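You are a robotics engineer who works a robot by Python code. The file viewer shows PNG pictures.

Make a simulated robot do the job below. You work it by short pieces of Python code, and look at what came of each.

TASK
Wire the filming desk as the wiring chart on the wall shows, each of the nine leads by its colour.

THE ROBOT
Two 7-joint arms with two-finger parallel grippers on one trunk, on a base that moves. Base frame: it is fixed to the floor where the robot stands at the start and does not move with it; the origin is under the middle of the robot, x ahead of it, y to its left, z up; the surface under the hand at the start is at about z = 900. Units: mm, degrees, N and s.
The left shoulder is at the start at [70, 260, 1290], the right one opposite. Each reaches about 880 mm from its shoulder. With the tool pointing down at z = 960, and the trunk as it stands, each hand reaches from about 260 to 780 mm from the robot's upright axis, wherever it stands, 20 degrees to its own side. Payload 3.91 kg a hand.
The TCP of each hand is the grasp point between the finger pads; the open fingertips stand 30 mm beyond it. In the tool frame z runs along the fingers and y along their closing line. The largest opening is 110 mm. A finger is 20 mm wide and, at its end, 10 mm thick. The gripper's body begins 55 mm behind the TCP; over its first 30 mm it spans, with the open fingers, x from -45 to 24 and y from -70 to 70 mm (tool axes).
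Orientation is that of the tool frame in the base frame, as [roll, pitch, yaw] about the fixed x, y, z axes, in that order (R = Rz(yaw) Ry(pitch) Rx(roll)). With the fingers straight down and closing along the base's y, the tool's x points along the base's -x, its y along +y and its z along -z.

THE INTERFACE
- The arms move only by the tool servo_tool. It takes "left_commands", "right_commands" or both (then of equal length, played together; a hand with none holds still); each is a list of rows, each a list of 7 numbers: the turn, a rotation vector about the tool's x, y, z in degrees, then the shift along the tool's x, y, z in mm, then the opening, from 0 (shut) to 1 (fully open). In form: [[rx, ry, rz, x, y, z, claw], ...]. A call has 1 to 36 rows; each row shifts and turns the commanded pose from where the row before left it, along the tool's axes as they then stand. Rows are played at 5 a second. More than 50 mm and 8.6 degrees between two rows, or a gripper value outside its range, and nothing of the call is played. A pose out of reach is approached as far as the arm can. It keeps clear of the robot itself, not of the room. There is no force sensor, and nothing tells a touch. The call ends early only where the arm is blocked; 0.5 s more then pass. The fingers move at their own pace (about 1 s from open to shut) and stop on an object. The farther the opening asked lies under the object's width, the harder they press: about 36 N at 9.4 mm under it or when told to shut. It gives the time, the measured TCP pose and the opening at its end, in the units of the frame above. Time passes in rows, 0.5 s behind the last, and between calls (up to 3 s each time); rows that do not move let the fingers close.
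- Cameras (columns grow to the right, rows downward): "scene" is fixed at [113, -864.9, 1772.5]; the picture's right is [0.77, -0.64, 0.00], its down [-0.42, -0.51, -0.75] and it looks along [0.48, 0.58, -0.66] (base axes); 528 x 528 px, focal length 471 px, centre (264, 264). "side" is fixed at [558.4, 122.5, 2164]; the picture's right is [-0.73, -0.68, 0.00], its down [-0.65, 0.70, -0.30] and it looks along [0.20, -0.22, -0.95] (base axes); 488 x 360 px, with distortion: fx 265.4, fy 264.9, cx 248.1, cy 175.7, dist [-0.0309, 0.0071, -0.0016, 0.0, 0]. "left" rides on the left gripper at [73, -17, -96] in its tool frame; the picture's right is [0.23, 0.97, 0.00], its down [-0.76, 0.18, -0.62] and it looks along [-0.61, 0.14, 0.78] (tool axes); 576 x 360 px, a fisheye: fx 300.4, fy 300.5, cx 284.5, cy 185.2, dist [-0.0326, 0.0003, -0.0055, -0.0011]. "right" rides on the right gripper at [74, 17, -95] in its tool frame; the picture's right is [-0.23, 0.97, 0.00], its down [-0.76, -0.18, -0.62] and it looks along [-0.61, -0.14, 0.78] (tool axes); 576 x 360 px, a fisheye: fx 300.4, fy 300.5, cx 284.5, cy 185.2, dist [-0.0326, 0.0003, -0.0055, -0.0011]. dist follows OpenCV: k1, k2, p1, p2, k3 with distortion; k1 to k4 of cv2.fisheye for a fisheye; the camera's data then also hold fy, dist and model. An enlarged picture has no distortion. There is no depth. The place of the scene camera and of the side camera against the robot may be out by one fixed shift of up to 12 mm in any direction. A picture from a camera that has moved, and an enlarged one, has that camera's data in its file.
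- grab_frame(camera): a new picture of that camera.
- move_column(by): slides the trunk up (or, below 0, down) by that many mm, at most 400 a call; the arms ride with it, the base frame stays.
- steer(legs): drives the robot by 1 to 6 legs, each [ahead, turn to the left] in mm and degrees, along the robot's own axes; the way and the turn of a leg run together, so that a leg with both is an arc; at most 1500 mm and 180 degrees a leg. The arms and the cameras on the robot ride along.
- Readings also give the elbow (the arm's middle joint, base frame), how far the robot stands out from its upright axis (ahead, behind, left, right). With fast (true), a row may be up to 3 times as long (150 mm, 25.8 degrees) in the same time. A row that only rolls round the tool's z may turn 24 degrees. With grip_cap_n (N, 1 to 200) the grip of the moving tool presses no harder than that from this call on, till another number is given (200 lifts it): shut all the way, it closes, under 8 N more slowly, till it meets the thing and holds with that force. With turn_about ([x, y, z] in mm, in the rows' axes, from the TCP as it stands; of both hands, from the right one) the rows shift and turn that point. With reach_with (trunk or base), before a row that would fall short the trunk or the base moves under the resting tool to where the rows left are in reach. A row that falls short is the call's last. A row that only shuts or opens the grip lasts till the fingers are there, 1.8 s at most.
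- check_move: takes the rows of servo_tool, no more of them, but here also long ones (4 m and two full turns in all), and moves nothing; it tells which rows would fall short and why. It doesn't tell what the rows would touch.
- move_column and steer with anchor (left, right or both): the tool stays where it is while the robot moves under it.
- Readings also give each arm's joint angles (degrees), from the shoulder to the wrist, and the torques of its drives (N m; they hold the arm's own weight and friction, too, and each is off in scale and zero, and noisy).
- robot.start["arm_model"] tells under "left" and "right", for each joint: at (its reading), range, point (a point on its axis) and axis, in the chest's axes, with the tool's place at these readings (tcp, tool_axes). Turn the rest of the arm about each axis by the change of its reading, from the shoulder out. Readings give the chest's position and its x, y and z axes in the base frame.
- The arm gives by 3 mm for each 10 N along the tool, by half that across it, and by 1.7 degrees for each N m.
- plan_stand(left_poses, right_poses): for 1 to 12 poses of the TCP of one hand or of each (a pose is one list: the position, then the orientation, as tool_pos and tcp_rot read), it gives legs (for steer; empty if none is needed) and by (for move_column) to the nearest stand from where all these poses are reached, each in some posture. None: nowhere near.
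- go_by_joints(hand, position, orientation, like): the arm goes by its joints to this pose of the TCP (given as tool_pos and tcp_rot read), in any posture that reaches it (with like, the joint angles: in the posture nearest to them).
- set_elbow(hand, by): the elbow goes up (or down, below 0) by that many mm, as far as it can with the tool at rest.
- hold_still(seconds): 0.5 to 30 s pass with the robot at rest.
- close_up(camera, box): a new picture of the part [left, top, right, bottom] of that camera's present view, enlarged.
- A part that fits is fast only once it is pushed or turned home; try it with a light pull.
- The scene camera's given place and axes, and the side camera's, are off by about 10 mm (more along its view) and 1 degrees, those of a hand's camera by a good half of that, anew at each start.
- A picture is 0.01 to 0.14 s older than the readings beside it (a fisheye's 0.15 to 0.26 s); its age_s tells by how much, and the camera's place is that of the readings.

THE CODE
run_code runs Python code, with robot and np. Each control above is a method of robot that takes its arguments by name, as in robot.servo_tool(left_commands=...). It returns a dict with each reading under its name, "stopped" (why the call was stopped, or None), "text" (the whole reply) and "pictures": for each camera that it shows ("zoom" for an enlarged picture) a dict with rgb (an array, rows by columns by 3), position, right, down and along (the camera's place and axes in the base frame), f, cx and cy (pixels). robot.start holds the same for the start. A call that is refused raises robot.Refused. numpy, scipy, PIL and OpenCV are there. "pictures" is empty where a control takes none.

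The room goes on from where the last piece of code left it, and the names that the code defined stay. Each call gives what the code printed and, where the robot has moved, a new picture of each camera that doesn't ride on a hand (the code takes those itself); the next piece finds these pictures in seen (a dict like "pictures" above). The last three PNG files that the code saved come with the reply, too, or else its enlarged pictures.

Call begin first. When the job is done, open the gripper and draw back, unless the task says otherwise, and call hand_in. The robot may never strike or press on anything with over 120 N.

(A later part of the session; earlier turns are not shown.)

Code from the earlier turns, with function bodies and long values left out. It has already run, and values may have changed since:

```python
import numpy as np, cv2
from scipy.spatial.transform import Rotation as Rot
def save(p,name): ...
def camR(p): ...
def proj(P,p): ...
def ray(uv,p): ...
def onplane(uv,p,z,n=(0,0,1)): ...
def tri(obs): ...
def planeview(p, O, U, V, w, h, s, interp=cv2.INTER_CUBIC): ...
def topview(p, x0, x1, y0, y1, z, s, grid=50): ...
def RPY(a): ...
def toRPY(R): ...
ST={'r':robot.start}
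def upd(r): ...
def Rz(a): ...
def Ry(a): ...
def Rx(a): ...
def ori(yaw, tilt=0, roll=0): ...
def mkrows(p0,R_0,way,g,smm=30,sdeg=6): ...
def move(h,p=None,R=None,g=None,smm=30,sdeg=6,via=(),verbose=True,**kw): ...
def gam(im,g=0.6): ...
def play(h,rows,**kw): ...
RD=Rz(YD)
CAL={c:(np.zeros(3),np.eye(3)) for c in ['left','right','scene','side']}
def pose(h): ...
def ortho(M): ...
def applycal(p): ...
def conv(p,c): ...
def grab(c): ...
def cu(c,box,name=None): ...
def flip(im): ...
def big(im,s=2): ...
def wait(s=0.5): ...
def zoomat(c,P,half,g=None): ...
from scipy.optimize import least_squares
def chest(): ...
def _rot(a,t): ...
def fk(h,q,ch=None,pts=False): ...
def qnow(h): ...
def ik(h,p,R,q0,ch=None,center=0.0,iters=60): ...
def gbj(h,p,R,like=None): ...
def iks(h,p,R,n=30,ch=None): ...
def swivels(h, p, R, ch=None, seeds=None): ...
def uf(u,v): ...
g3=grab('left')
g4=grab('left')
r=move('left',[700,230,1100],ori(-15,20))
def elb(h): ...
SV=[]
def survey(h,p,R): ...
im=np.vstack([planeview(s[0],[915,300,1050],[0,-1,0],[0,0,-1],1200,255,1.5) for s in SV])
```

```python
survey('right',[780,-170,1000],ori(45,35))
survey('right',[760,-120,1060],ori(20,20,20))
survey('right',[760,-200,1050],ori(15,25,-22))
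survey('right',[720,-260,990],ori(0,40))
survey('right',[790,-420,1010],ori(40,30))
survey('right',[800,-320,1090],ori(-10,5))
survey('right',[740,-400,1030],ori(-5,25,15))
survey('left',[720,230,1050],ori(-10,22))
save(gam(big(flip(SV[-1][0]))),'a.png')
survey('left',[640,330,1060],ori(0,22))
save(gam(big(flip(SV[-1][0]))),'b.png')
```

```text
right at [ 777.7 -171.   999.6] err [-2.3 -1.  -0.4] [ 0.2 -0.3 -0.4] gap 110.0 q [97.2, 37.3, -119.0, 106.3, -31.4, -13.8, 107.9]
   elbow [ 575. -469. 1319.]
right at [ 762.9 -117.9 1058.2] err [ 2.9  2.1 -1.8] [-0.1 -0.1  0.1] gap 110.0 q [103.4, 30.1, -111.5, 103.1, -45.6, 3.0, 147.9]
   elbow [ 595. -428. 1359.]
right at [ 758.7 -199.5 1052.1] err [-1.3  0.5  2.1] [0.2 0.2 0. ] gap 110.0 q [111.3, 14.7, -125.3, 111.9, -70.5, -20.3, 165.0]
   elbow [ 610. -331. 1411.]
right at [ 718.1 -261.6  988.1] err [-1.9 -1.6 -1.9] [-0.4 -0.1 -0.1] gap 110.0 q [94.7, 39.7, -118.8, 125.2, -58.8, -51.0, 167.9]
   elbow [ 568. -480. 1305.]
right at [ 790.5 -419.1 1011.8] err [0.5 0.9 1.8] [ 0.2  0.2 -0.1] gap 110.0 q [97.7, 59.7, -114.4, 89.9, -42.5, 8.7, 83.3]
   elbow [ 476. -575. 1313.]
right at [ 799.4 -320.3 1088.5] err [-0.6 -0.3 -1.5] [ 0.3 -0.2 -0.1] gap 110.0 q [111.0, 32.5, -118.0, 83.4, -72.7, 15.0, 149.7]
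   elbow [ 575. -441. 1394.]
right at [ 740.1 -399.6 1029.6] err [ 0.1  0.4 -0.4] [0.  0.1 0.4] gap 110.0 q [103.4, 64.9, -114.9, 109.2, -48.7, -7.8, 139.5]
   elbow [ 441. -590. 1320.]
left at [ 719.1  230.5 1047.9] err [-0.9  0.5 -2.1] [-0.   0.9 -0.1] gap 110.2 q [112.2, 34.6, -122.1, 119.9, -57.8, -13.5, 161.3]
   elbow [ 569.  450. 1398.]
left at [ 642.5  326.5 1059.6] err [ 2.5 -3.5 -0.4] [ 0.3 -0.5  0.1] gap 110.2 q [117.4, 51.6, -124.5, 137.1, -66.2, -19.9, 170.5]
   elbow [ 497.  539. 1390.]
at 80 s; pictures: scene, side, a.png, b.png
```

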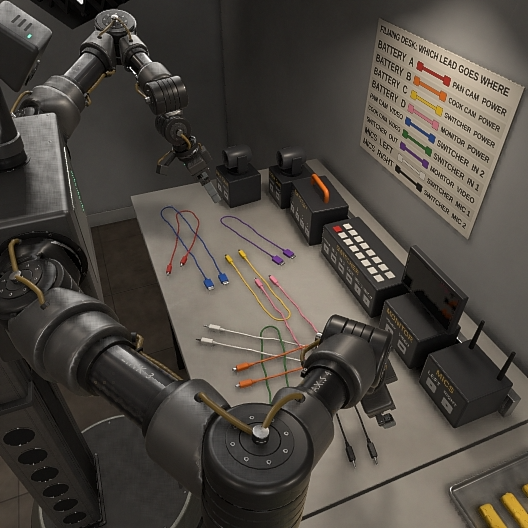

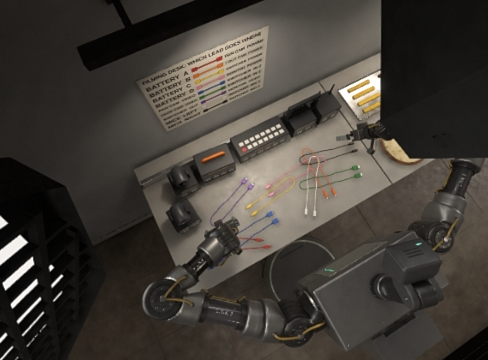

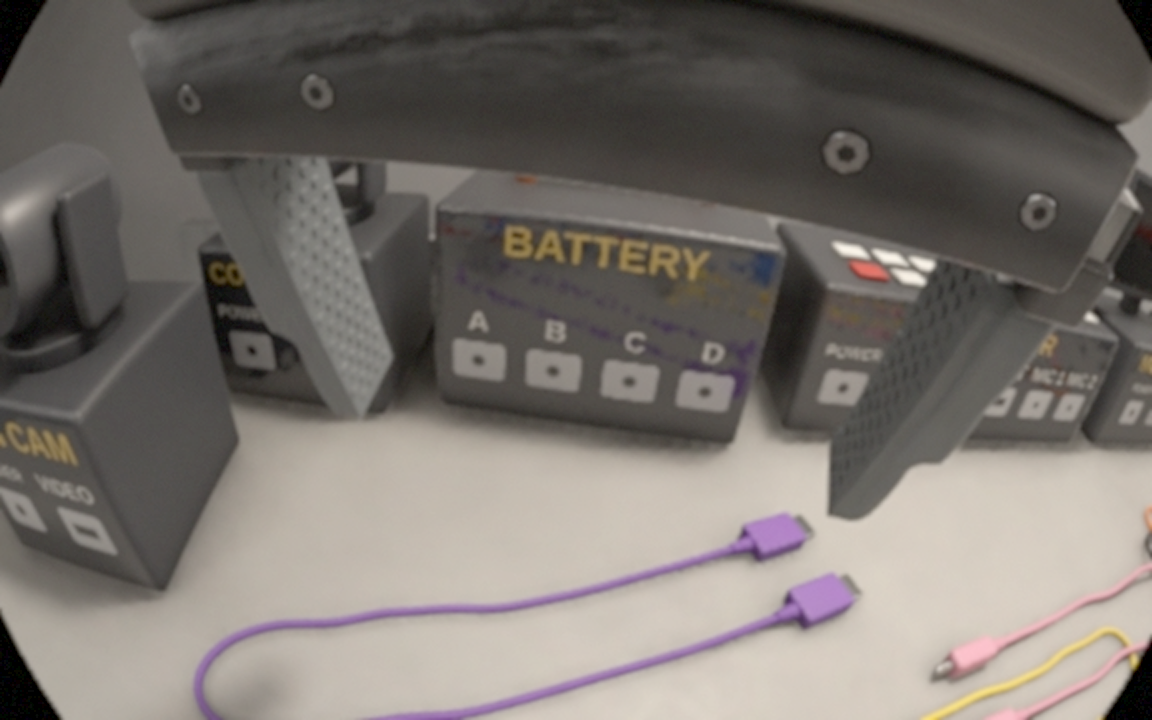

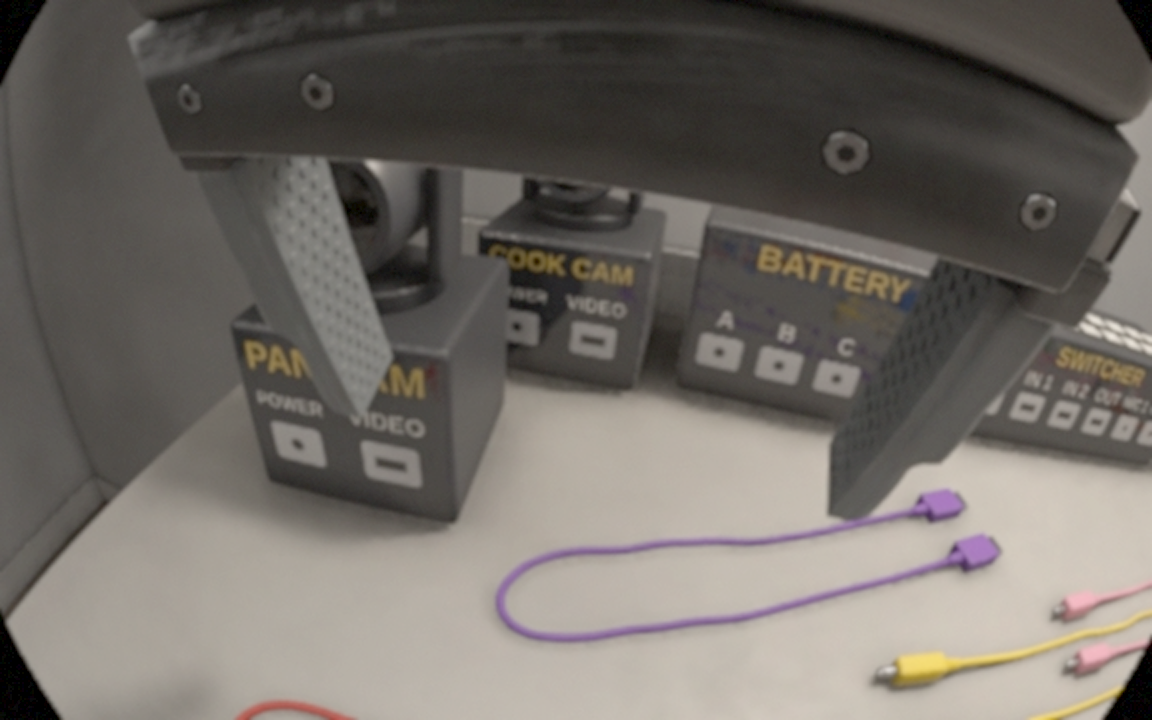

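```python
survey('left',[740,270,1040],ori(5,20))
survey('left',[760,110,1020],ori(-15,25))
survey('left',[770,170,1000],ori(-45,35))
survey('left',[750,120,1060],ori(-20,20,-20))
survey('left',[750,210,1060],ori(-15,25,22))
survey('left',[790,230,1110],ori(-5,5))
survey('left',[720,230,1000],ori(-15,40))
im=np.vstack([planeview(s[0],[887,520,1000],[0,-1,0],[0,0,-1],1200,130,1.2) for s in SV[9:]]); save(gam(im),'a.png')
im=np.vstack([planeview(s[0],[887,520,1000],[0,-1,0],[0,0,-1],1200,130,1.2) for s in SV[:9]]); save(gam(im),'b.png')
```

```text
left at [ 740.2  271.2 1037.5] err [ 0.2  1.2 -2.5] [-0.1  0.4 -0. ] gap 110.2 q [108.6, 36.6, -120.3, 113.4, -63.2, -12.9, 169.1]
   elbow [ 568.  464. 1380.]
left at [ 757.9  113.1 1021.3] err [-2.1  3.1  1.3] [-0.1 -0.2 -0. ] gap 110.2 q [104.3, 18.2, -117.6, 107.9, -56.5, -18.1, 162.2]
   elbow [ 620.  351. 1370.]
left at [ 770.6  168.4 1001.4] err [ 0.6 -1.6  1.4] [-0.1 -0.2  0.3] gap 110.2 q [99.2, 37.8, -120.4, 108.6, -31.4, -14.2, 109.6]
   elbow [ 576.  471. 1323.]
left at [ 749.8  120.1 1059. ] err [-0.2  0.1 -1. ] [ 0.3  0.5 -0.4] gap 110.2 q [104.0, 31.5, -112.1, 105.9, -45.4, 2.3, 149.1]
   elbow [ 593.  432. 1360.]
left at [ 750.6  208.8 1061.9] err [ 0.6 -1.2  1.9] [-0.  -0.   0.2] gap 110.2 q [113.6, 16.4, -125.6, 115.6, -71.3, -19.8, 166.9]
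   elbow [ 609.  337. 1421.]
left at [ 789.4  232.8 1107. ] err [-0.6  2.8 -3. ] [-0.1 -0.1 -0.2] gap 110.2 q [114.9, 24.6, -120.2, 89.0, -68.0, 18.5, 148.4]
   elbow [ 591.  390. 1425.]
left at [716.5 229.5 999.9] err [-3.5 -0.5 -0.1] [ 0.1 -0.2  0.2] gap 110.2 q [98.3, 42.5, -121.8, 126.7, -43.0, -45.5, 144.7]
   elbow [ 558.  498. 1318.]
at 96 s; pictures: scene, side, a.png, b.png
```

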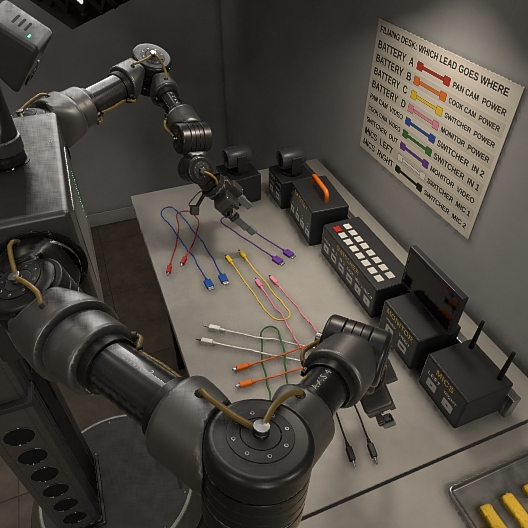

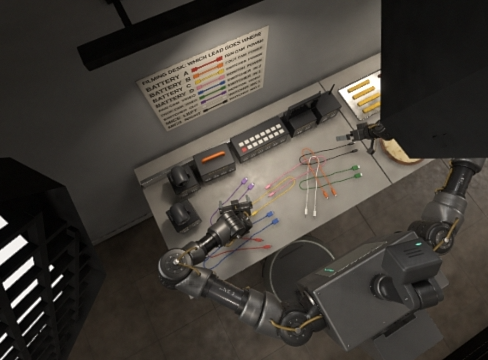

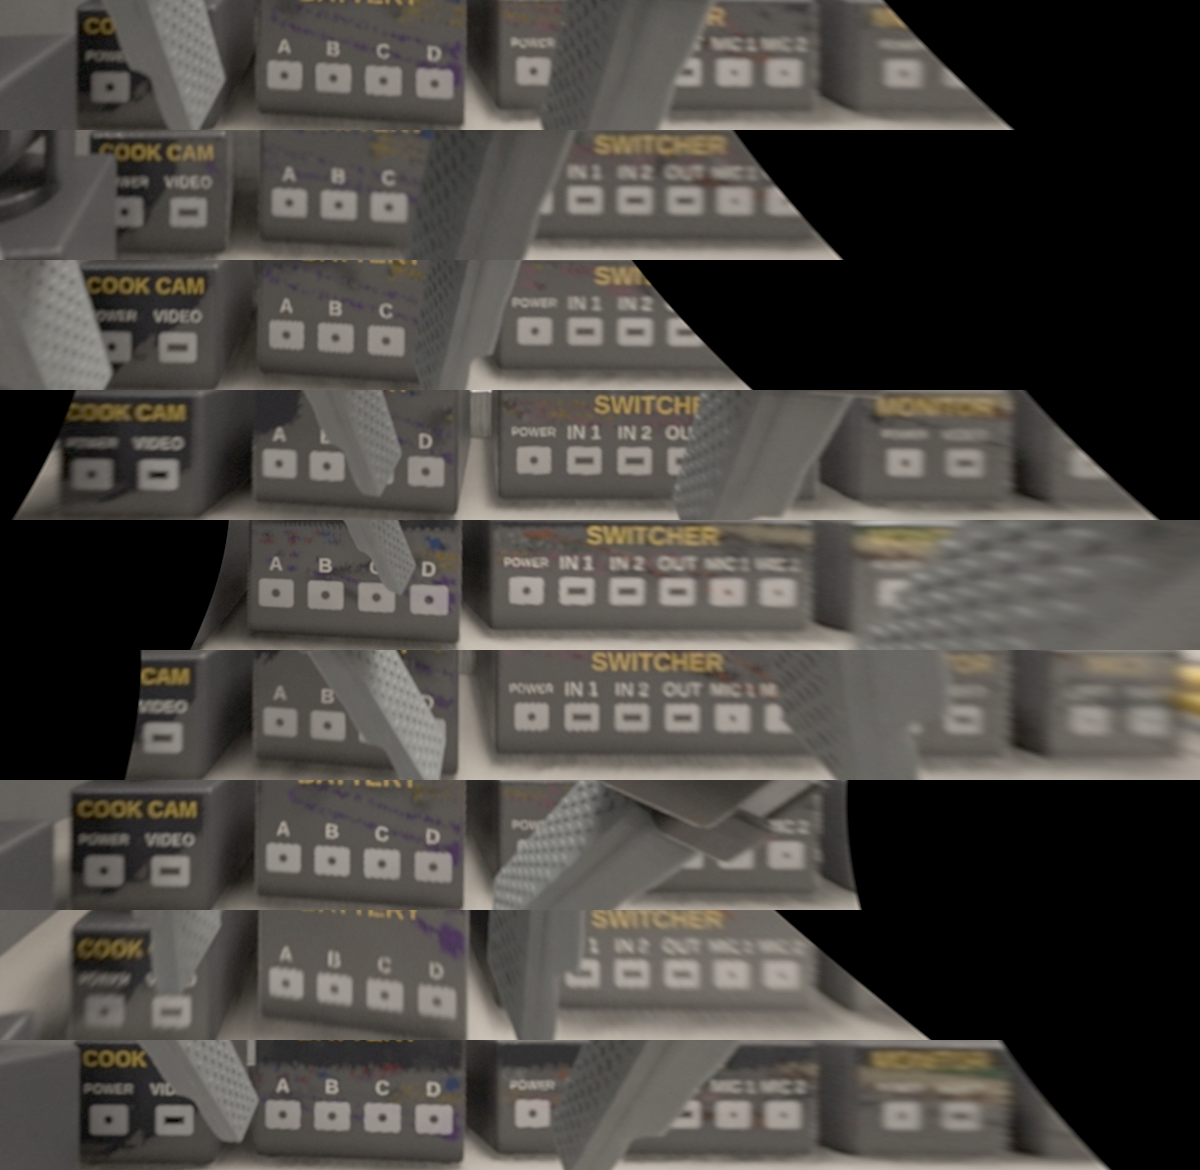

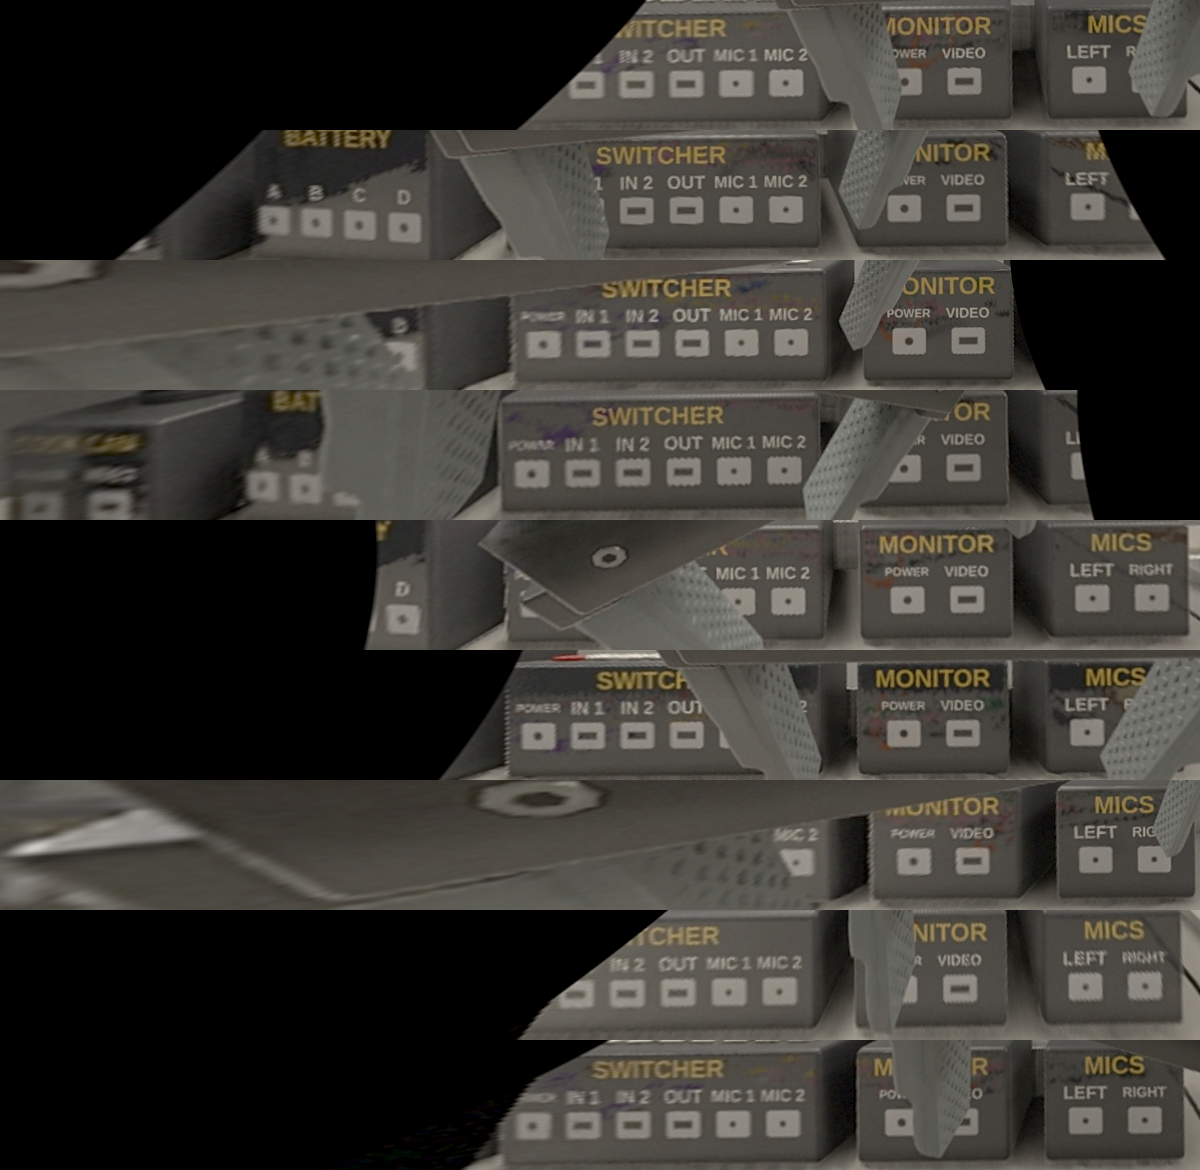

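```python
z=zoomat('right',[887,-284,932],28); save(gam(flip(z)),'a.png')
z=zoomat('right',[887,-387,932],28); save(gam(flip(z)),'b.png')
z=zoomat('left',[880,243,932],35); save(gam(flip(z)),'c.png')
```

```text
at 96 s; pictures: a.png, b.png, c.png
```

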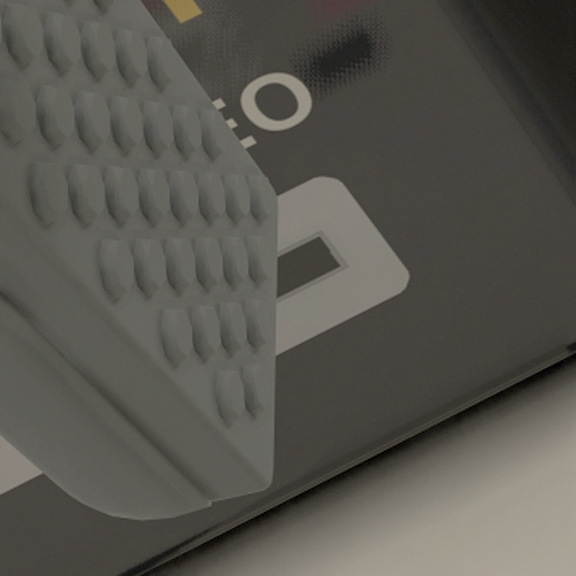

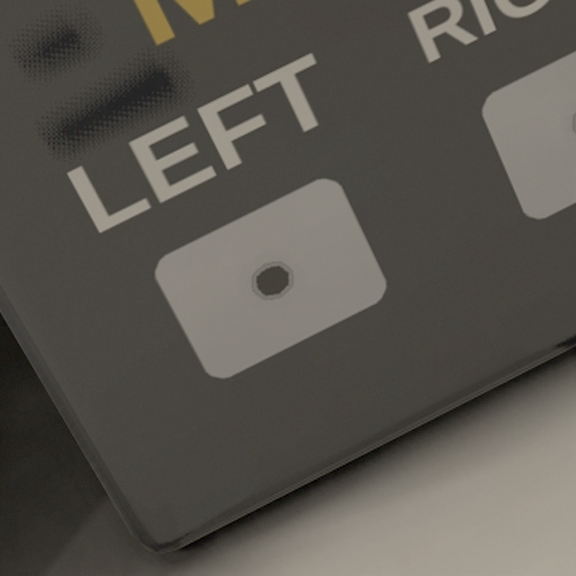

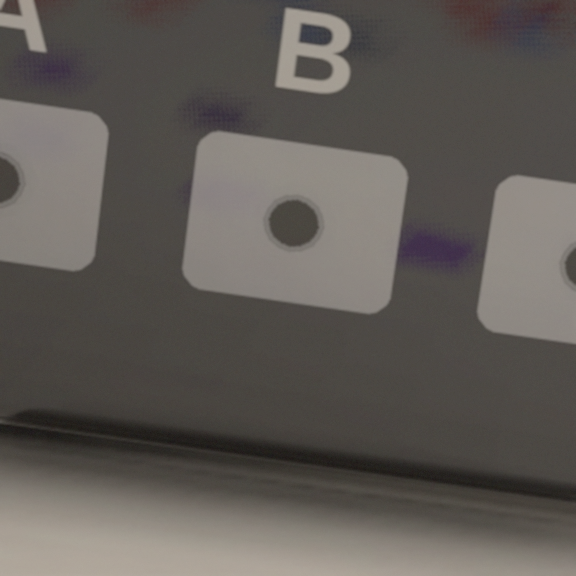

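```python
lib6=r'''
from scipy import ndimage as ndi
def find_socket(p,P,yaw=0,s=6,W=64,H=56,maxoff=16,dbg=False):
    P=np.asarray(P,float); U=Rz(yaw)@np.array([0,-1.,0]); V=np.array([0,0,-1.])
    O=P-U*W/2-V*H/2
    if (P-p['position'])@p['along']<30: return None
    c=proj([P+U*a+V*b for a in(-18,18) for b in(-15,15)],p); h,w=p['rgb'].shape[:2]
    if c.min()<2 or c[:,0].max()>w-3 or c[:,1].max()>h-3: return None
    im=planeview(p,O,U,V,W*s,H*s,s); g=ndi.gaussian_filter(im.astype(float).min(2),1.5)
    best=None
    lo,hi=np.percentile(g[8*s:-8*s,8*s:-8*s],[15,88])
    for fr in (0.5,0.4,0.6,0.7,0.3):
        m=g>lo+(hi-lo)*fr; lab,n=ndi.label(m)
        for i,sl in enumerate(ndi.find_objects(lab)):
            hh=(sl[0].stop-sl[0].start)/s; ww=(sl[1].stop-sl[1].start)/s
            if not(19<hh<28 and 24<ww<34): continue
            b=lab==i+1; f=ndi.binary_fill_holes(b); hole=f&~b
            if f.sum()/s/s<0.84*hh*ww or hole.sum()/s/s<5: continue
            cf=np.array(ndi.center_of_mass(f))[::-1]/s; 
            hl,nh=ndi.label(hole); k=np.argmax(np.bincount(hl.ravel())[1:])+1; hole=hl==k
            reg=ndi.binary_dilation(hole,iterations=s+2); wgt=np.clip(np.median(g[b])*0.93-g,0,None)*reg
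            ch=np.array(ndi.center_of_mass(wgt))[::-1]/s
            if np.linalg.norm(cf-ch)>0.8: continue
            off=np.linalg.norm(ch-[W/2,H/2])
            if off<maxoff and(best is None or off<best[0]): best=(off,(ch+cf)/2,ww,hh,hole.sum()/s/s)
        if best: break
    if best is None: return None
    Q=O+U*best[1][0]+V*best[1][1]
    return proj(Q,p)[0],Q,best[2:]
'''
open('lib6.py','w').write(lib6); exec(lib6)
SK={'cookP':[887,432,932],'cookV':[887,378,932],'A':[893,284,932],'B':[886,243,932],'C':[879,202,932],'D':[872,160,932],
'swP':[890,74,932],'in1':[890,32,932],'in2':[890,-9,932],'out':[890,-51,932],'mic1':[890,-93,932],'mic2':[890,-135,932],
'monP':[890,-234,932],'monV':[890,-284,932],'L':[890,-387,932],'R':[890,-437,932]}
g=SV[10][0]
SK['panP']=tri([(uf(297,444),SV[10][0]),(uf(22,510),SV[9][0])])[0]; SK['panV']=tri([(uf(392,465),SV[10][0]),(uf(87,530),SV[9][0])])[0]
print(SK['panP'],SK['panV'])
SK={k:np.array(v,float) for k,v in SK.items()}
SYAW={k:0. for k in SK}
for k in 'ABCD': SYAW[k]=-9.
def detect_all(SV,maxoff=16):
    OBS=[]
    for i,(g,zs) in enumerate(SV):
        for k,P in SK.items():
            d=None
            for z in zs:
                d=find_socket(z,P,SYAW[k],maxoff=maxoff)
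                if d: OBS.append((i,k,d[0],z,d[2])); break
            if not d:
                d=find_socket(g,P,SYAW[k],maxoff=maxoff)
                if d: OBS.append((i,k,d[0],g,d[2]))
    return OBS
OBS=detect_all(SV)
for k in SK:
    o=[(uv,p) for i,kk,uv,p,_ in OBS if kk==k]
    print(k,len(o),tri(o) if len(o)>1 else None)
```

```text
[710.11 472.13 945.85] [714.27 421.23 947.1 ]
cookP 3 (array([867.73, 416.11, 940.41]), [1.1, 0.9, 1.3])
cookV 4 (array([863.07, 361.9 , 944.15]), [1.7, 1.1, 0.8, 3.1])
A 9 (array([882.01, 283.56, 942.22]), [0.9, 3.2, 2.1, 0.8, 5.6, 2.5, 2.4, 3.4, 2.1])
B 9 (array([879.67, 243.55, 941.5 ]), [0.9, 3.3, 2.2, 0.9, 5.5, 2.5, 2.4, 3.1, 1.8])
C 7 (array([879.32, 202.57, 939.07]), [0.4, 3.4, 1.9, 5.9, 2.1, 1.9, 0.9])
D 7 (array([876.76, 162.63, 936.86]), [7.6, 1.4, 2.6, 4.4, 1.4, 3.1, 1.2])
swP 9 (array([891.83,  74.4 , 935.4 ]), [6.9, 6.9, 8.0, 3.0, 3.9, 3.6, 4.7, 4.8, 2.6])
in1 9 (array([890.15,  31.97, 935.23]), [5.9, 5.3, 6.6, 7.0, 5.5, 4.0, 4.3, 5.3, 5.6])
in2 13 (array([888.58, -10.14, 935.53]), [5.6, 2.6, 5.7, 4.1, 6.1, 5.4, 6.0, 5.3, 3.7, 4.6, 5.7, 6.2, 6.6])
out 11 (array([888.07, -51.71, 935.21]), [4.3, 1.8, 5.2, 3.3, 5.4, 4.9, 4.6, 5.3, 5.6, 6.5, 7.3])
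mic1 12 (array([887.92, -93.32, 936.68]), [5.1, 2.6, 6.2, 3.5, 4.6, 5.4, 2.7, 3.7, 4.4, 5.2, 6.1, 1.9])
mic2 11 (array([ 887.13, -134.56,  935.37]), [3.3, 0.9, 5.0, 1.8, 2.5, 4.0, 3.6, 4.1, 5.2, 2.3, 3.0])
monP 7 (array([ 889.16, -235.67,  933.72]), [1.4, 2.1, 1.0, 4.4, 3.0, 5.2, 2.8])
monV 11 (array([ 887.89, -283.95,  935.1 ]), [2.3, 0.8, 3.0, 1.0, 1.5, 4.2, 4.8, 4.6, 4.0, 6.1, 1.5])
L 8 (array([ 887.88, -387.39,  934.98]), [1.2, 0.7, 2.2, 3.4, 4.6, 2.8, 3.6, 6.3])
R 4 (array([ 889.35, -437.7 ,  933.43]), [3.3, 3.1, 1.9, 3.9])
panP 1 None
panV 1 None
at 96 s; pictures: none, as the robot has not moved
```

```python
def BA(SV,OBS,sp=0.4,sr=0.12,so=0.08):
    keys=[k for k in SK if sum(o[1]==k for o in OBS)>=2]; OB=[o for o in OBS if o[1] in keys]
    nv=len(SV); ki={k:i for i,k in enumerate(keys)}
    dl=np.array([ray(o[2],o[3])[0]@camR(o[3]).T for o in OB])  # in camera axes
    vi=np.array([o[0] for o in OB]); pi=np.array([ki[o[1]] for o in OB])
    wt=np.array([1. if o[3].get('model')!='fisheye' else 0.35 for o in OB])
    ci=np.array([0 if s[0]['cam']=='left' else 1 for s in SV])
    O=np.array([s[0]['raw'][0] for s in SV]); M=np.array([s[0]['raw'][1] for s in SV]); T=np.array([s[0]['tool'][0] for s in SV])
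    def res(x,full=False):
        c=x[:12].reshape(2,6); v=x[12:12+6*nv].reshape(nv,6); P=x[12+6*nv:].reshape(-1,3)
        Rv=Rot.from_rotvec(v[:,3:],degrees=True).as_matrix(); Rc=Rot.from_rotvec(c[:,3:],degrees=True).as_matrix()
        o=O+np.einsum('nij,nj->ni',M,c[ci,:3]); o=T+np.einsum('nij,nj->ni',Rv,o-T)+v[:,:3]; N=Rv@M@Rc[ci]
        Q=np.einsum('nji,nj->ni',N[vi],P[pi]-o[vi]); dist=np.linalg.norm(Q,axis=1)[:,None]
        e=(Q/dist-dl)*200
        if full: return e,c,v,P
        return np.r_[(e*wt[:,None]).ravel()/so,v[:,:3].ravel()/sp,v[:,3:].ravel()/sr,c[:,:3].ravel()/6,c[:,3:].ravel()/0.7]
    x0=np.r_[np.zeros(12+6*nv),np.array([SK[k] for k in keys]).ravel()]
    s=least_squares(res,x0,loss='soft_l1',f_scale=2)
    e,c,v,P=res(s.x,True); sd=np.sqrt(np.diag(np.linalg.inv(s.jac.T@s.jac)))
    print('rms',np.sqrt((e**2).sum(1).mean()),'max',np.linalg.norm(e,axis=1).max()); print(c); print(sd[:12].reshape(2,6)); print(v)
    for k in keys: print(k,P[ki[k]],sd[12+6*nv:].reshape(-1,3)[ki[k]],sum(o[1]==k for o in OB))
    return c,v,{k:P[ki[k]] for k in keys}
c,v,P=BA(SV,OBS)
```

```text
rms 0.07173760881233412 max 0.29539813333695525
[[ 2.89 -0.35  9.69  0.09 -0.13 -0.5 ]
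 [-0.51  8.41  5.14  0.    0.38  0.4 ]]
[[0.61 0.85 0.68 0.14 0.09 0.08]
 [0.55 0.75 0.54 0.12 0.08 0.07]]
[[ 0.09  0.5  -0.1   0.05  0.    0.04]
 [-1.21  0.58  0.   -0.05  0.09  0.05]
 [ 0.73  0.19  0.26  0.02 -0.11 -0.04]
 [ 0.06 -0.3   0.24 -0.01 -0.06 -0.11]
 [ 0.75 -0.4  -0.47  0.02 -0.01 -0.02]
 [-0.44  0.3  -0.   -0.03  0.03  0.09]
 [ 0.09 -0.1   0.08 -0.02 -0.02 -0.02]
 [-0.01 -0.34 -0.24  0.01  0.04 -0.09]
 [-0.29 -0.18  0.18  0.06 -0.    0.05]
 [-0.27 -0.11  0.77  0.02 -0.1  -0.07]
 [-0.52  0.57 -0.22  0.01  0.2  -0.04]
 [ 0.47 -0.77  0.06 -0.08 -0.08 -0.04]
 [ 0.3   0.26  0.14  0.02 -0.06  0.  ]
 [ 0.1  -0.85 -0.55 -0.11  0.08  0.06]
 [ 0.12  0.92  0.27  0.12 -0.08  0.14]
 [ 0.02 -0.2   0.02 -0.02 -0.01  0.  ]
 [-0.41  0.3  -0.18  0.05  0.14  0.02]
 [ 0.14 -0.3  -0.21 -0.01  0.04 -0.09]]
cookP [872.04 414.15 937.17] [1.13 1.07 0.87] 3
cookV [872.46 364.63 937.12] [0.94 0.86 0.78] 4
A [887.97 284.23 937.27] [0.79 0.71 0.7 ] 9
B [885.09 244.39 937.29] [0.74 0.65 0.66] 9
C [882.2  204.55 937.22] [0.7  0.61 0.64] 7
D [879.08 164.64 937.46] [0.63 0.58 0.61] 7
swP [895.98  77.4  937.41] [0.57 0.55 0.58] 9
in1 [896.03  35.41 937.49] [0.54 0.54 0.56] 9
in2 [896.14  -6.54 937.54] [0.51 0.53 0.55] 13
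out [896.24 -48.54 937.59] [0.49 0.53 0.54] 11
mic1 [896.33 -90.52 937.64] [0.48 0.54 0.54] 12
mic2 [ 896.4  -132.45  937.7 ] [0.48 0.55 0.54] 11
monP [ 896.66 -232.24  937.82] [0.53 0.57 0.58] 7
monV [ 896.75 -282.1   937.88] [0.53 0.59 0.59] 11
L [ 896.93 -386.74  937.97] [0.6  0.62 0.66] 8
R [ 896.87 -436.44  938.05] [0.71 0.66 0.74] 4
at 96 s; pictures: none, as the robot has not moved
```

```python
def setcal(c):
    CAL['left']=(c[0,:3].copy(),Rot.from_rotvec(c[0,3:],degrees=True).as_matrix()); CAL['right']=(c[1,:3].copy(),Rot.from_rotvec(c[1,3:],degrees=True).as_matrix())
    for g,zs in SV:
        applycal(g); [applycal(z) for z in zs]
setcal(c); SK.update(P)
for k in 'ABCD': SYAW[k]=-4.2
# exact camera-in-tool (mean over views), for pictures in the tool frame
EXT={}
for h in ['left','right']:
    L=[s[0] for s in SV if s[0]['cam']==h]
    EXT[h]=(np.mean([g['tool'][1].T@(g['raw'][0]-g['tool'][0]) for g in L],0), ortho(np.mean([g['tool'][1].T@g['raw'][1] for g in L],0)))
    print(h,EXT[h][0],EXT[h][0]+EXT[h][1]@CAL[h][0],np.std([g['tool'][1].T@(g['raw'][0]-g['tool'][0]) for g in L],0))
def intool(p):
    q=dict(p); q['raw']=EXT[p['cam']]; return applycal(q)
def line(im,p,A,B,col=(0,255,255),n=2):
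    q=proj(np.linspace(A,B,n),p); cv2.polylines(im,[np.round(q*16).astype(np.int32)],False,col,1,cv2.LINE_AA,4)
def fingers(p,im=None):
    q=intool(p); im=gam(p).copy() if im is None else im; y=p['gap']/2
    for s in(-1,1):
        for a,b in [((-10,s*y,30),(10,s*y,30)),((-10,s*y,30),(-10,s*y,0)),((10,s*y,30),(10,s*y,0)),((10,s*y,30),(10,s*(y+10),30))]: line(im,q,a,b)
    return im
ims=[]
for h in ['left','right']:
    move(h,g=0.2,verbose=False); wait(1)
    print(ST['r'][h+'_finger_gap'])
    p0,R_=pose(h); z=zoomat(h,p0+R_@[0,0,18],50); ims.append(flip(fingers(z)))
save(np.hstack(ims),'a.png')
```

```text
left [ 72.83 -16.62 -96.61] [ 67.87 -12.48 -88.81] [0.9  0.88 0.61]
right [ 73.56  18.09 -94.83] [ 64.15  15.37 -96.06] [0.58 0.45 0.74]
21.7
22.3
at 101 s; pictures: scene, side, a.png
```

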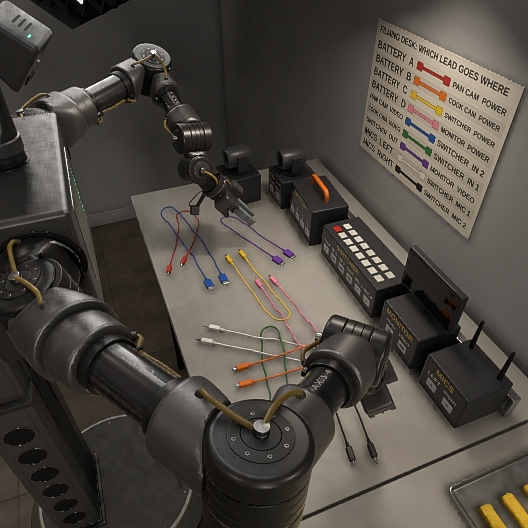

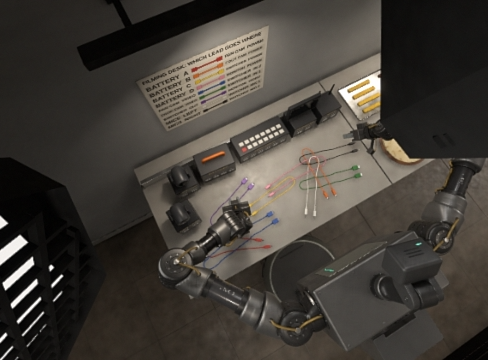

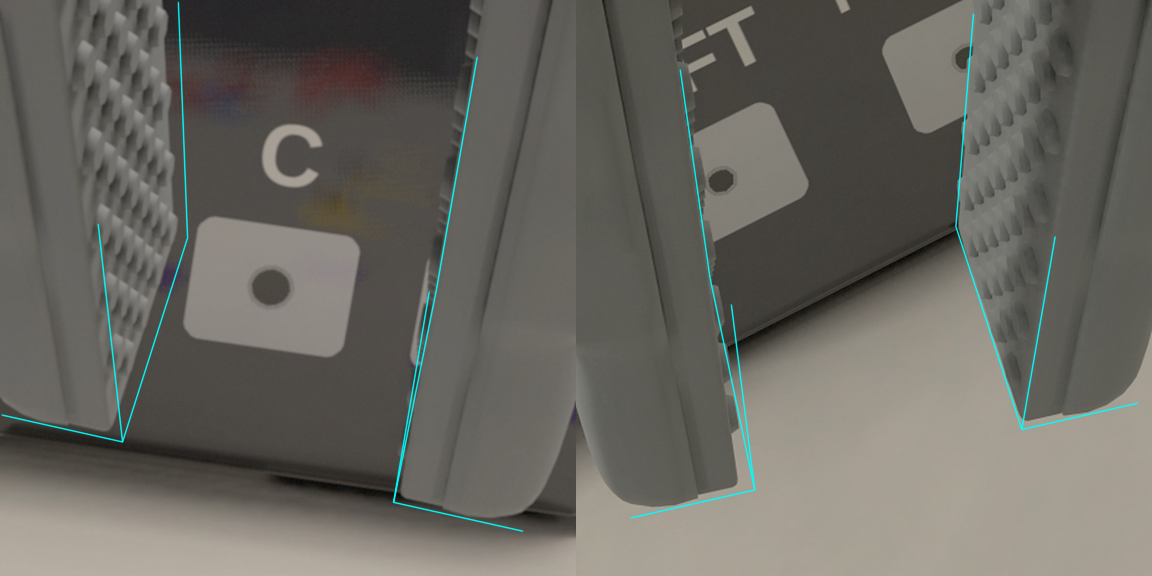

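```python
OBS=detect_all(SV,maxoff=12)
import copy
SV2=[]
for g,zs in SV:
    g2=dict(g); p0,R_=g['tool']; e=EXT[g['cam']]
    print(g['cam'],R_.T@(g['raw'][0]-p0)-e[0],Rot.from_matrix(g['raw'][1]@(R_@e[1]).T).as_rotvec(degrees=True), g['raw'][0]-(p0+R_@e[0]))
    g2['raw']=(p0+R_@e[0],R_@e[1]); SV2.append((g2,zs))
c2,v2,P2=BA(SV2,OBS)
print(v.std(0),v2.std(0))
```

```text
right [ 0.89 -0.1  -0.65] [-0.07 -0.02  0.02] [-1.07 -0.2   0.22]
right [-0.19 -0.32  0.09] [-0.07 -0.08 -0.14] [ 0.29 -0.26  0.  ]
right [0.64 0.75 0.14] [-0.03 -0.05  0.02] [-0.84  0.22 -0.49]
right [-0.35  0.24  1.12] [ 0.05  0.06 -0.06] [ 0.48  0.76 -0.79]
right [ 0.47 -0.09 -0.9 ] [-0.1  -0.03 -0.03] [-0.82 -0.07  0.61]
right [-0.75 -0.98 -0.88] [0.03 0.03 0.09] [ 0.01 -0.97  1.16]
right [-0.8   0.29  0.83] [ 0.08 -0.01  0.06] [ 0.67  0.93 -0.32]
right [ 0.4   0.09 -0.57] [-0.01  0.04 -0.02] [-0.43  0.17  0.54]
right [-0.32  0.13  0.83] [0.13 0.03 0.08] [ 0.66  0.23 -0.57]
left [-1.02 -0.45  0.01] [0.07 0.08 0.05] [ 0.86 -0.61  0.36]
left [-1.32  0.4   0.23] [0.02 0.01 0.02] [1.31 0.4  0.29]
left [1.27 1.56 1.15] [ 0.04  0.03 -0.01] [-0.95  1.48 -1.51]
left [ 0.66 -1.03 -0.27] [-0.02 -0.05  0.09] [-0.95 -0.81 -0.03]
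left [ 0.05  1.35 -0.82] [ 0.09  0.   -0.07] [0.58 1.32 0.63]
left [-0.33 -0.42  0.22] [-0.16  0.03 -0.08] [ 0.21 -0.54  0.05]
left [1.34 0.01 0.64] [-0.04 -0.04 -0.12] [-0.8   0.66 -1.05]
left [-0.71 -0.61 -0.8 ] [-0.06 -0.17 -0.05] [ 0.58 -0.66  0.86]
left [ 0.06 -0.81 -0.36] [0.04 0.12 0.2 ] [-0.48 -0.71  0.24]
rms 0.0757442231829257 max 0.2736072864540633
[[ 1.73 -0.47  9.37  0.02  0.06 -0.41]
 [-1.68  8.11  5.24 -0.03  0.53  0.49]]
[[0.64 0.79 0.55 0.14 0.09 0.08]
 [0.51 0.74 0.51 0.12 0.08 0.07]]
[[-0.34  0.18 -0.05 -0.01  0.05  0.09]
 [-0.61  0.3   0.27 -0.11  0.02 -0.04]
 [ 0.    0.33  0.13  0.04 -0.03  0.04]
 [ 0.5   0.21 -0.24  0.06 -0.03 -0.05]
 [ 0.37 -0.38 -0.13 -0.07 -0.03 -0.06]
 [-0.43 -0.09  0.27  0.06 -0.04  0.1 ]
 [ 0.11 -0.08  0.05 -0.   -0.02 -0.04]
 [ 0.06 -0.32  0.02 -0.05 -0.02 -0.01]
 [-0.07  0.12 -0.25  0.13  0.07  0.03]
 [ 0.23 -0.55  0.6   0.06 -0.19 -0.03]
 [-0.05  0.34 -0.06  0.04  0.03  0.03]
 [-0.33  0.36 -0.57 -0.03  0.17  0.05]
 [-0.24 -0.05  0.28 -0.01 -0.03  0.07]
 [ 0.91  0.18 -0.2   0.08 -0.01 -0.01]
 [ 0.36  0.    0.02 -0.07 -0.08  0.08]
 [-0.3   0.05 -0.35 -0.04  0.13 -0.06]
 [ 0.1  -0.22  0.48 -0.16 -0.1   0.01]
 [-0.08 -0.52 -0.2   0.08  0.07  0.03]]
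cookP [870.64 413.23 938.77] [1.07 1.04 0.84] 3
cookV [871.51 364.08 938.4 ] [0.87 0.84 0.74] 4
A [887.06 283.86 938.37] [0.74 0.71 0.67] 9
B [884.3  244.12 938.28] [0.68 0.67 0.63] 10
C [881.51 204.39 938.09] [0.63 0.63 0.61] 8
D [878.64 164.54 938.1 ] [0.58 0.6  0.58] 7
swP [895.86  77.52 937.76] [0.54 0.57 0.56] 9
in1 [896.05  35.5  937.68] [0.5  0.55 0.54] 9
in2 [896.32  -6.45 937.56] [0.48 0.54 0.53] 13
out [896.56 -48.47 937.46] [0.47 0.54 0.52] 11
mic1 [896.79 -90.51 937.38] [0.46 0.54 0.52] 12
mic2 [ 896.99 -132.49  937.3 ] [0.46 0.54 0.53] 11
monP [ 897.54 -232.41  937.1 ] [0.52 0.55 0.56] 7
monV [ 897.86 -282.42  936.96] [0.52 0.56 0.58] 11
L [ 898.53 -387.55  936.58] [0.6  0.6  0.66] 8
R [ 898.83 -437.7   936.33] [0.69 0.63 0.72] 5
[0.45 0.47 0.3  0.05 0.08 0.07] [0.36 0.28 0.29 0.07 0.08 0.05]
at 101 s; pictures: none, as the robot has not moved
```

```python
lib7=r'''
def blend(p):
    o,M=p['raw0']; p0,R_=p['tool']; e=EXT[p['cam']]
    p['raw']=(0.4*o+0.6*(p0+R_@e[0]), ortho(0.5*M+0.5*R_@e[1])); return applycal(p)
def conv(p,c):
    p=dict(p); p['cam']=c
    p['raw']=p['raw0']=(RD.T@np.asarray(p['position'],float), ortho(RD.T@camR(p).T))
    if c in('left','right'):
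        p['tool']=pose(c); p['gap']=ST['r'][c+'_finger_gap']; return blend(p)
    return applycal(p)
def camtool(h):
    e=EXT[h]; return e[0]+e[1]@CAL[h][0], e[1]@CAL[h][1]
def toolof(p):
    # the tool pose that goes with this picture's camera pose
    t,M=camtool(p['cam']); R=camR(p).T@M.T; return p['position']-R@t,R
'''
open('lib7.py','w').write(lib7); exec(lib7)
for g,zs in SV:
    for p in [g]+zs: p['raw0']=p['raw']; blend(p)
c,v,P=BA(SV,OBS,sp=0.3,sr=0.07); setcal(c); SK.update(P)
move('right',[690,-260,1080],ori(0,-5),g=1); wait()
g=grab('right'); T1=zoomat('right',[740,-220,900],75,g); save(gam(big(flip(T1),1.8),0.8),'a.png')
move('right',[590,-240,1060],ori(10,-5),g=1); wait()
g=grab('right'); T2=zoomat('right',[640,-190,900],100,g); save(gam(big(flip(T2),1.8),0.8),'b.png')
```

```text
rms 0.07749309797735456 max 0.28862273843752434
[[ 2.21 -0.32  9.42  0.06 -0.03 -0.43]
 [-1.36  8.17  5.14 -0.03  0.47  0.47]]
[[0.47 0.6  0.44 0.09 0.06 0.05]
 [0.39 0.56 0.4  0.08 0.06 0.05]]
[[-0.2   0.32 -0.1   0.01  0.03  0.05]
 [-0.87  0.42  0.09 -0.07  0.03  0.01]
 [ 0.26  0.28  0.22  0.02 -0.04  0.01]
 [ 0.34 -0.03  0.04  0.03 -0.04 -0.06]
 [ 0.4  -0.42 -0.23 -0.02 -0.01 -0.03]
 [-0.4   0.08  0.17  0.01 -0.01  0.07]
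 [ 0.11 -0.1   0.02 -0.02 -0.01 -0.02]
 [ 0.05 -0.33 -0.11 -0.03  0.   -0.05]
 [-0.18  0.01 -0.07  0.08  0.03  0.02]
 [ 0.13 -0.34  0.87  0.03 -0.11 -0.06]
 [-0.28  0.46 -0.15  0.04  0.07  0.  ]
 [-0.02 -0.07 -0.32 -0.04  0.04  0.01]
 [-0.04  0.04  0.24  0.   -0.02  0.03]
 [ 0.56 -0.22 -0.36 -0.    0.01  0.02]
 [ 0.27  0.36  0.2   0.02 -0.06  0.11]
 [-0.19 -0.03 -0.23 -0.02  0.05 -0.02]
 [-0.13  0.01  0.21 -0.06 -0.    0.02]
 [ 0.01 -0.43 -0.19  0.03  0.03 -0.05]]
cookP [871.27 413.69 938.24] [0.88 0.84 0.65] 3
cookV [871.97 364.36 937.99] [0.66 0.65 0.56] 4
A [887.53 284.04 937.99] [0.55 0.54 0.5 ] 9
B [884.7  244.24 937.95] [0.5  0.5  0.47] 10
C [881.85 204.46 937.81] [0.47 0.47 0.46] 8
D [878.9  164.55 937.87] [0.43 0.45 0.44] 7
swP [895.98  77.41 937.63] [0.4  0.42 0.43] 9
in1 [896.09  35.37 937.6 ] [0.38 0.41 0.42] 9
in2 [896.29  -6.59 937.54] [0.36 0.4  0.41] 13
out [896.46 -48.62 937.5 ] [0.35 0.39 0.4 ] 11
mic1 [896.61 -90.66 937.48] [0.34 0.39 0.4 ] 12
mic2 [ 896.74 -132.62  937.46] [0.35 0.4  0.41] 11
monP [ 897.12 -232.49  937.39] [0.39 0.42 0.43] 7
monV [ 897.35 -282.44  937.33] [0.38 0.42 0.45] 11
L [ 897.79 -387.37  937.15] [0.44 0.46 0.5 ] 8
R [ 897.94 -437.33  937.04] [0.51 0.49 0.55] 5
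right at [ 691.9 -257.8 1079.1] err [ 1.9  2.2 -0.9] [-0.3 -0.1 -0.1] gap 109.9 q [112.7, 32.4, -116.8, 106.0, -73.0, 18.9, 160.9]
right at [ 591.6 -239.5 1061.3] err [1.6 0.5 1.3] [ 0.1 -0.3 -0.3] gap 109.9 q [112.6, 35.1, -114.5, 130.1, -70.4, 11.6, 172.3]
at 105 s; pictures: scene, side, a.png, b.png
```

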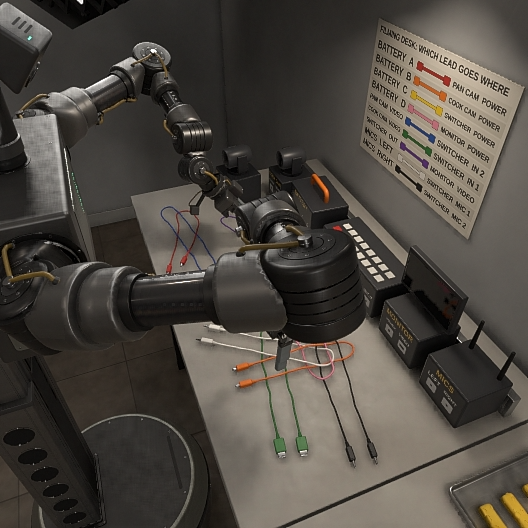

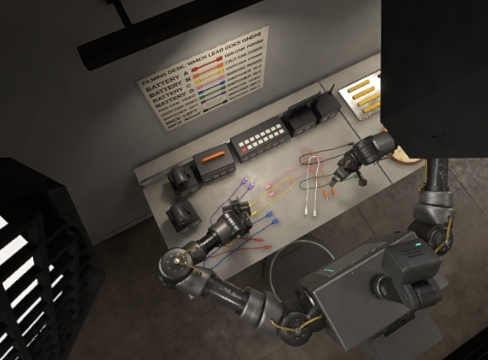

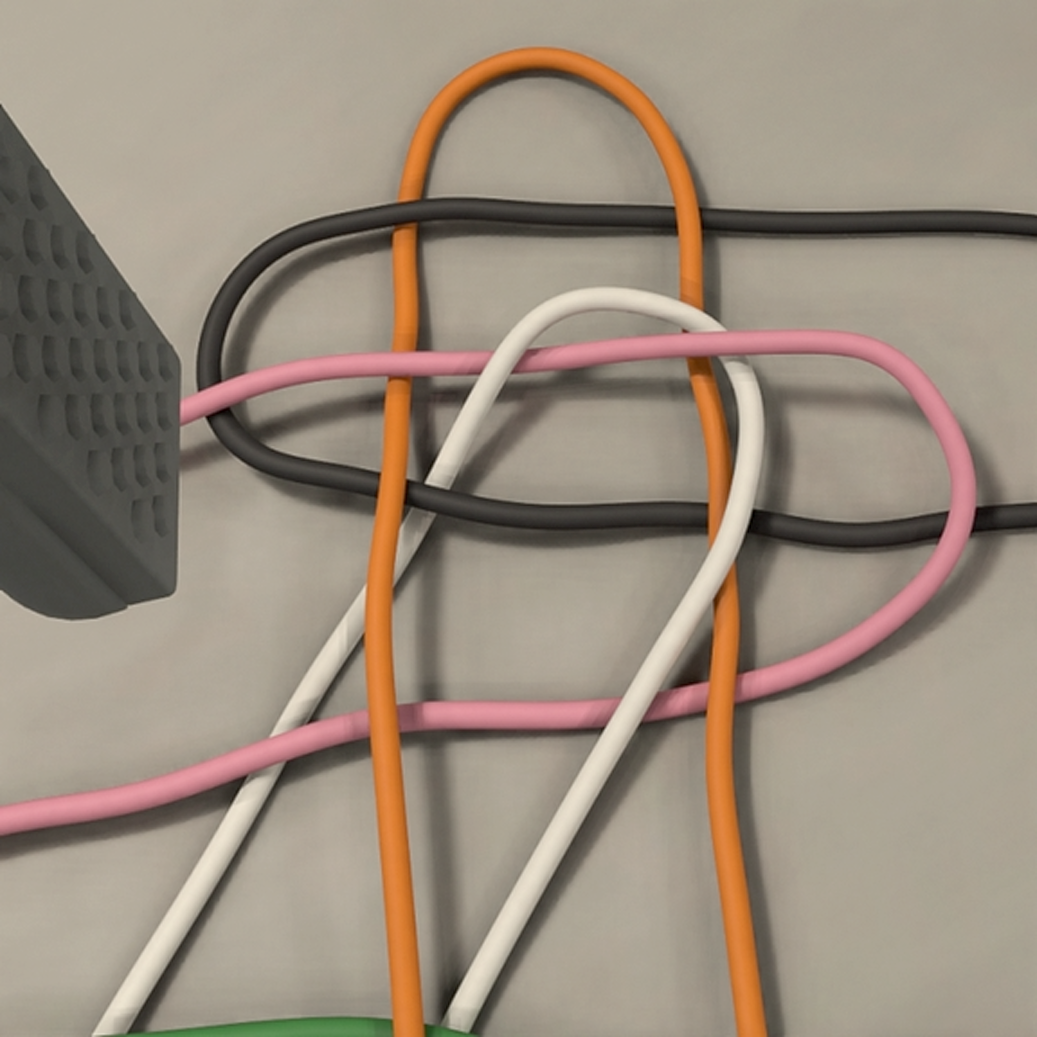

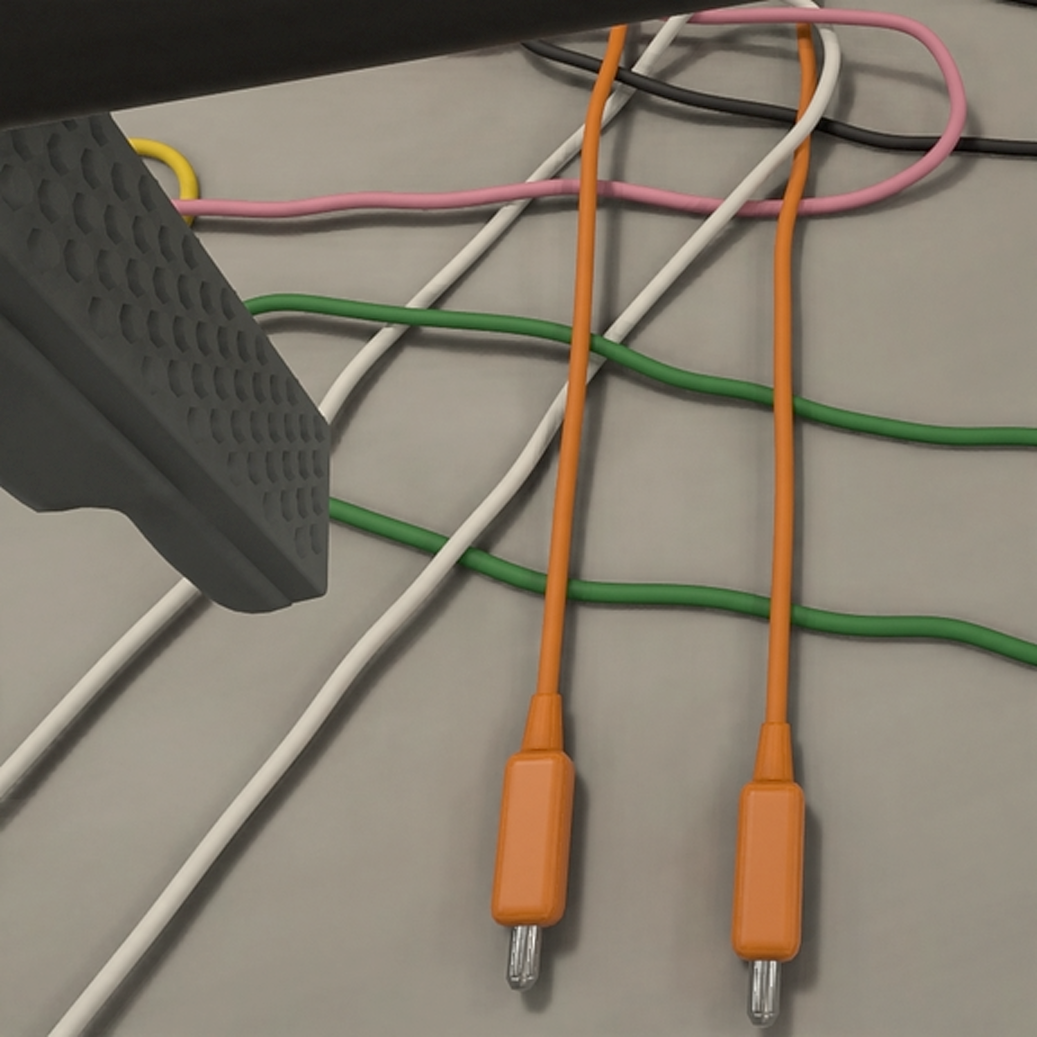

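```python
PV=[]
def lookat(h,P,head,tilt=0,dist=170,ang=14,half=45,roll=0,g=1):
    # put P on a ray 'ang' degrees from the picture's centre toward the fingers' axis
    R=ori(head,tilt,roll); t,M=camtool(h); a=np.radians(38-ang)
    d=np.array([-np.sin(a),-t[1]/dist,np.cos(a)]); d/=np.linalg.norm(d)
    p=np.asarray(P,float)-R@(t+dist*d)
    low=min((p+R@[x,y,30])[2] for x in(-10,10) for y in(-65,65))
    assert low>925,low
    move(h,p,R,g=g); wait(); gg=grab(h); return zoomat(h,P,half,gg)
for hd,tl in [(20,0),(90,20),(180,-10)]:
    PV.append(lookat('right',[552,-232,906],hd,tl,dist=200,half=55))
save(np.hstack([flip(p) for p in PV[:2]]),'a.png'); save(flip(PV[2]),'b.png')
save(np.hstack([topview(p,515,595,-275,-195,906,5,10) for p in PV]),'c.png')
```

```text
right at [ 537.6 -238.6  990.4] err [ 1.2 -0.9 -1.9] [-0.1  0.2 -0.1] gap 109.9 q [107.9, 30.2, -127.8, 141.2, -59.7, -11.0, 172.7]
right at [ 550.8 -279.6  983.7] err [-1.3 -2.5  2.3] [ 0.2 -0.1  0.1] gap 109.9 q [102.9, 59.3, -123.6, 135.1, -50.0, -4.0, 69.1]
right at [ 552.3 -228.   994.8] err [-1.1  3.9  0.9] [-0.   0.1  0.2] gap 109.9 q [118.0, 16.7, -146.5, 144.0, -41.4, -25.2, 16.2]
at 115 s; pictures: scene, side, a.png, b.png, c.png
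```

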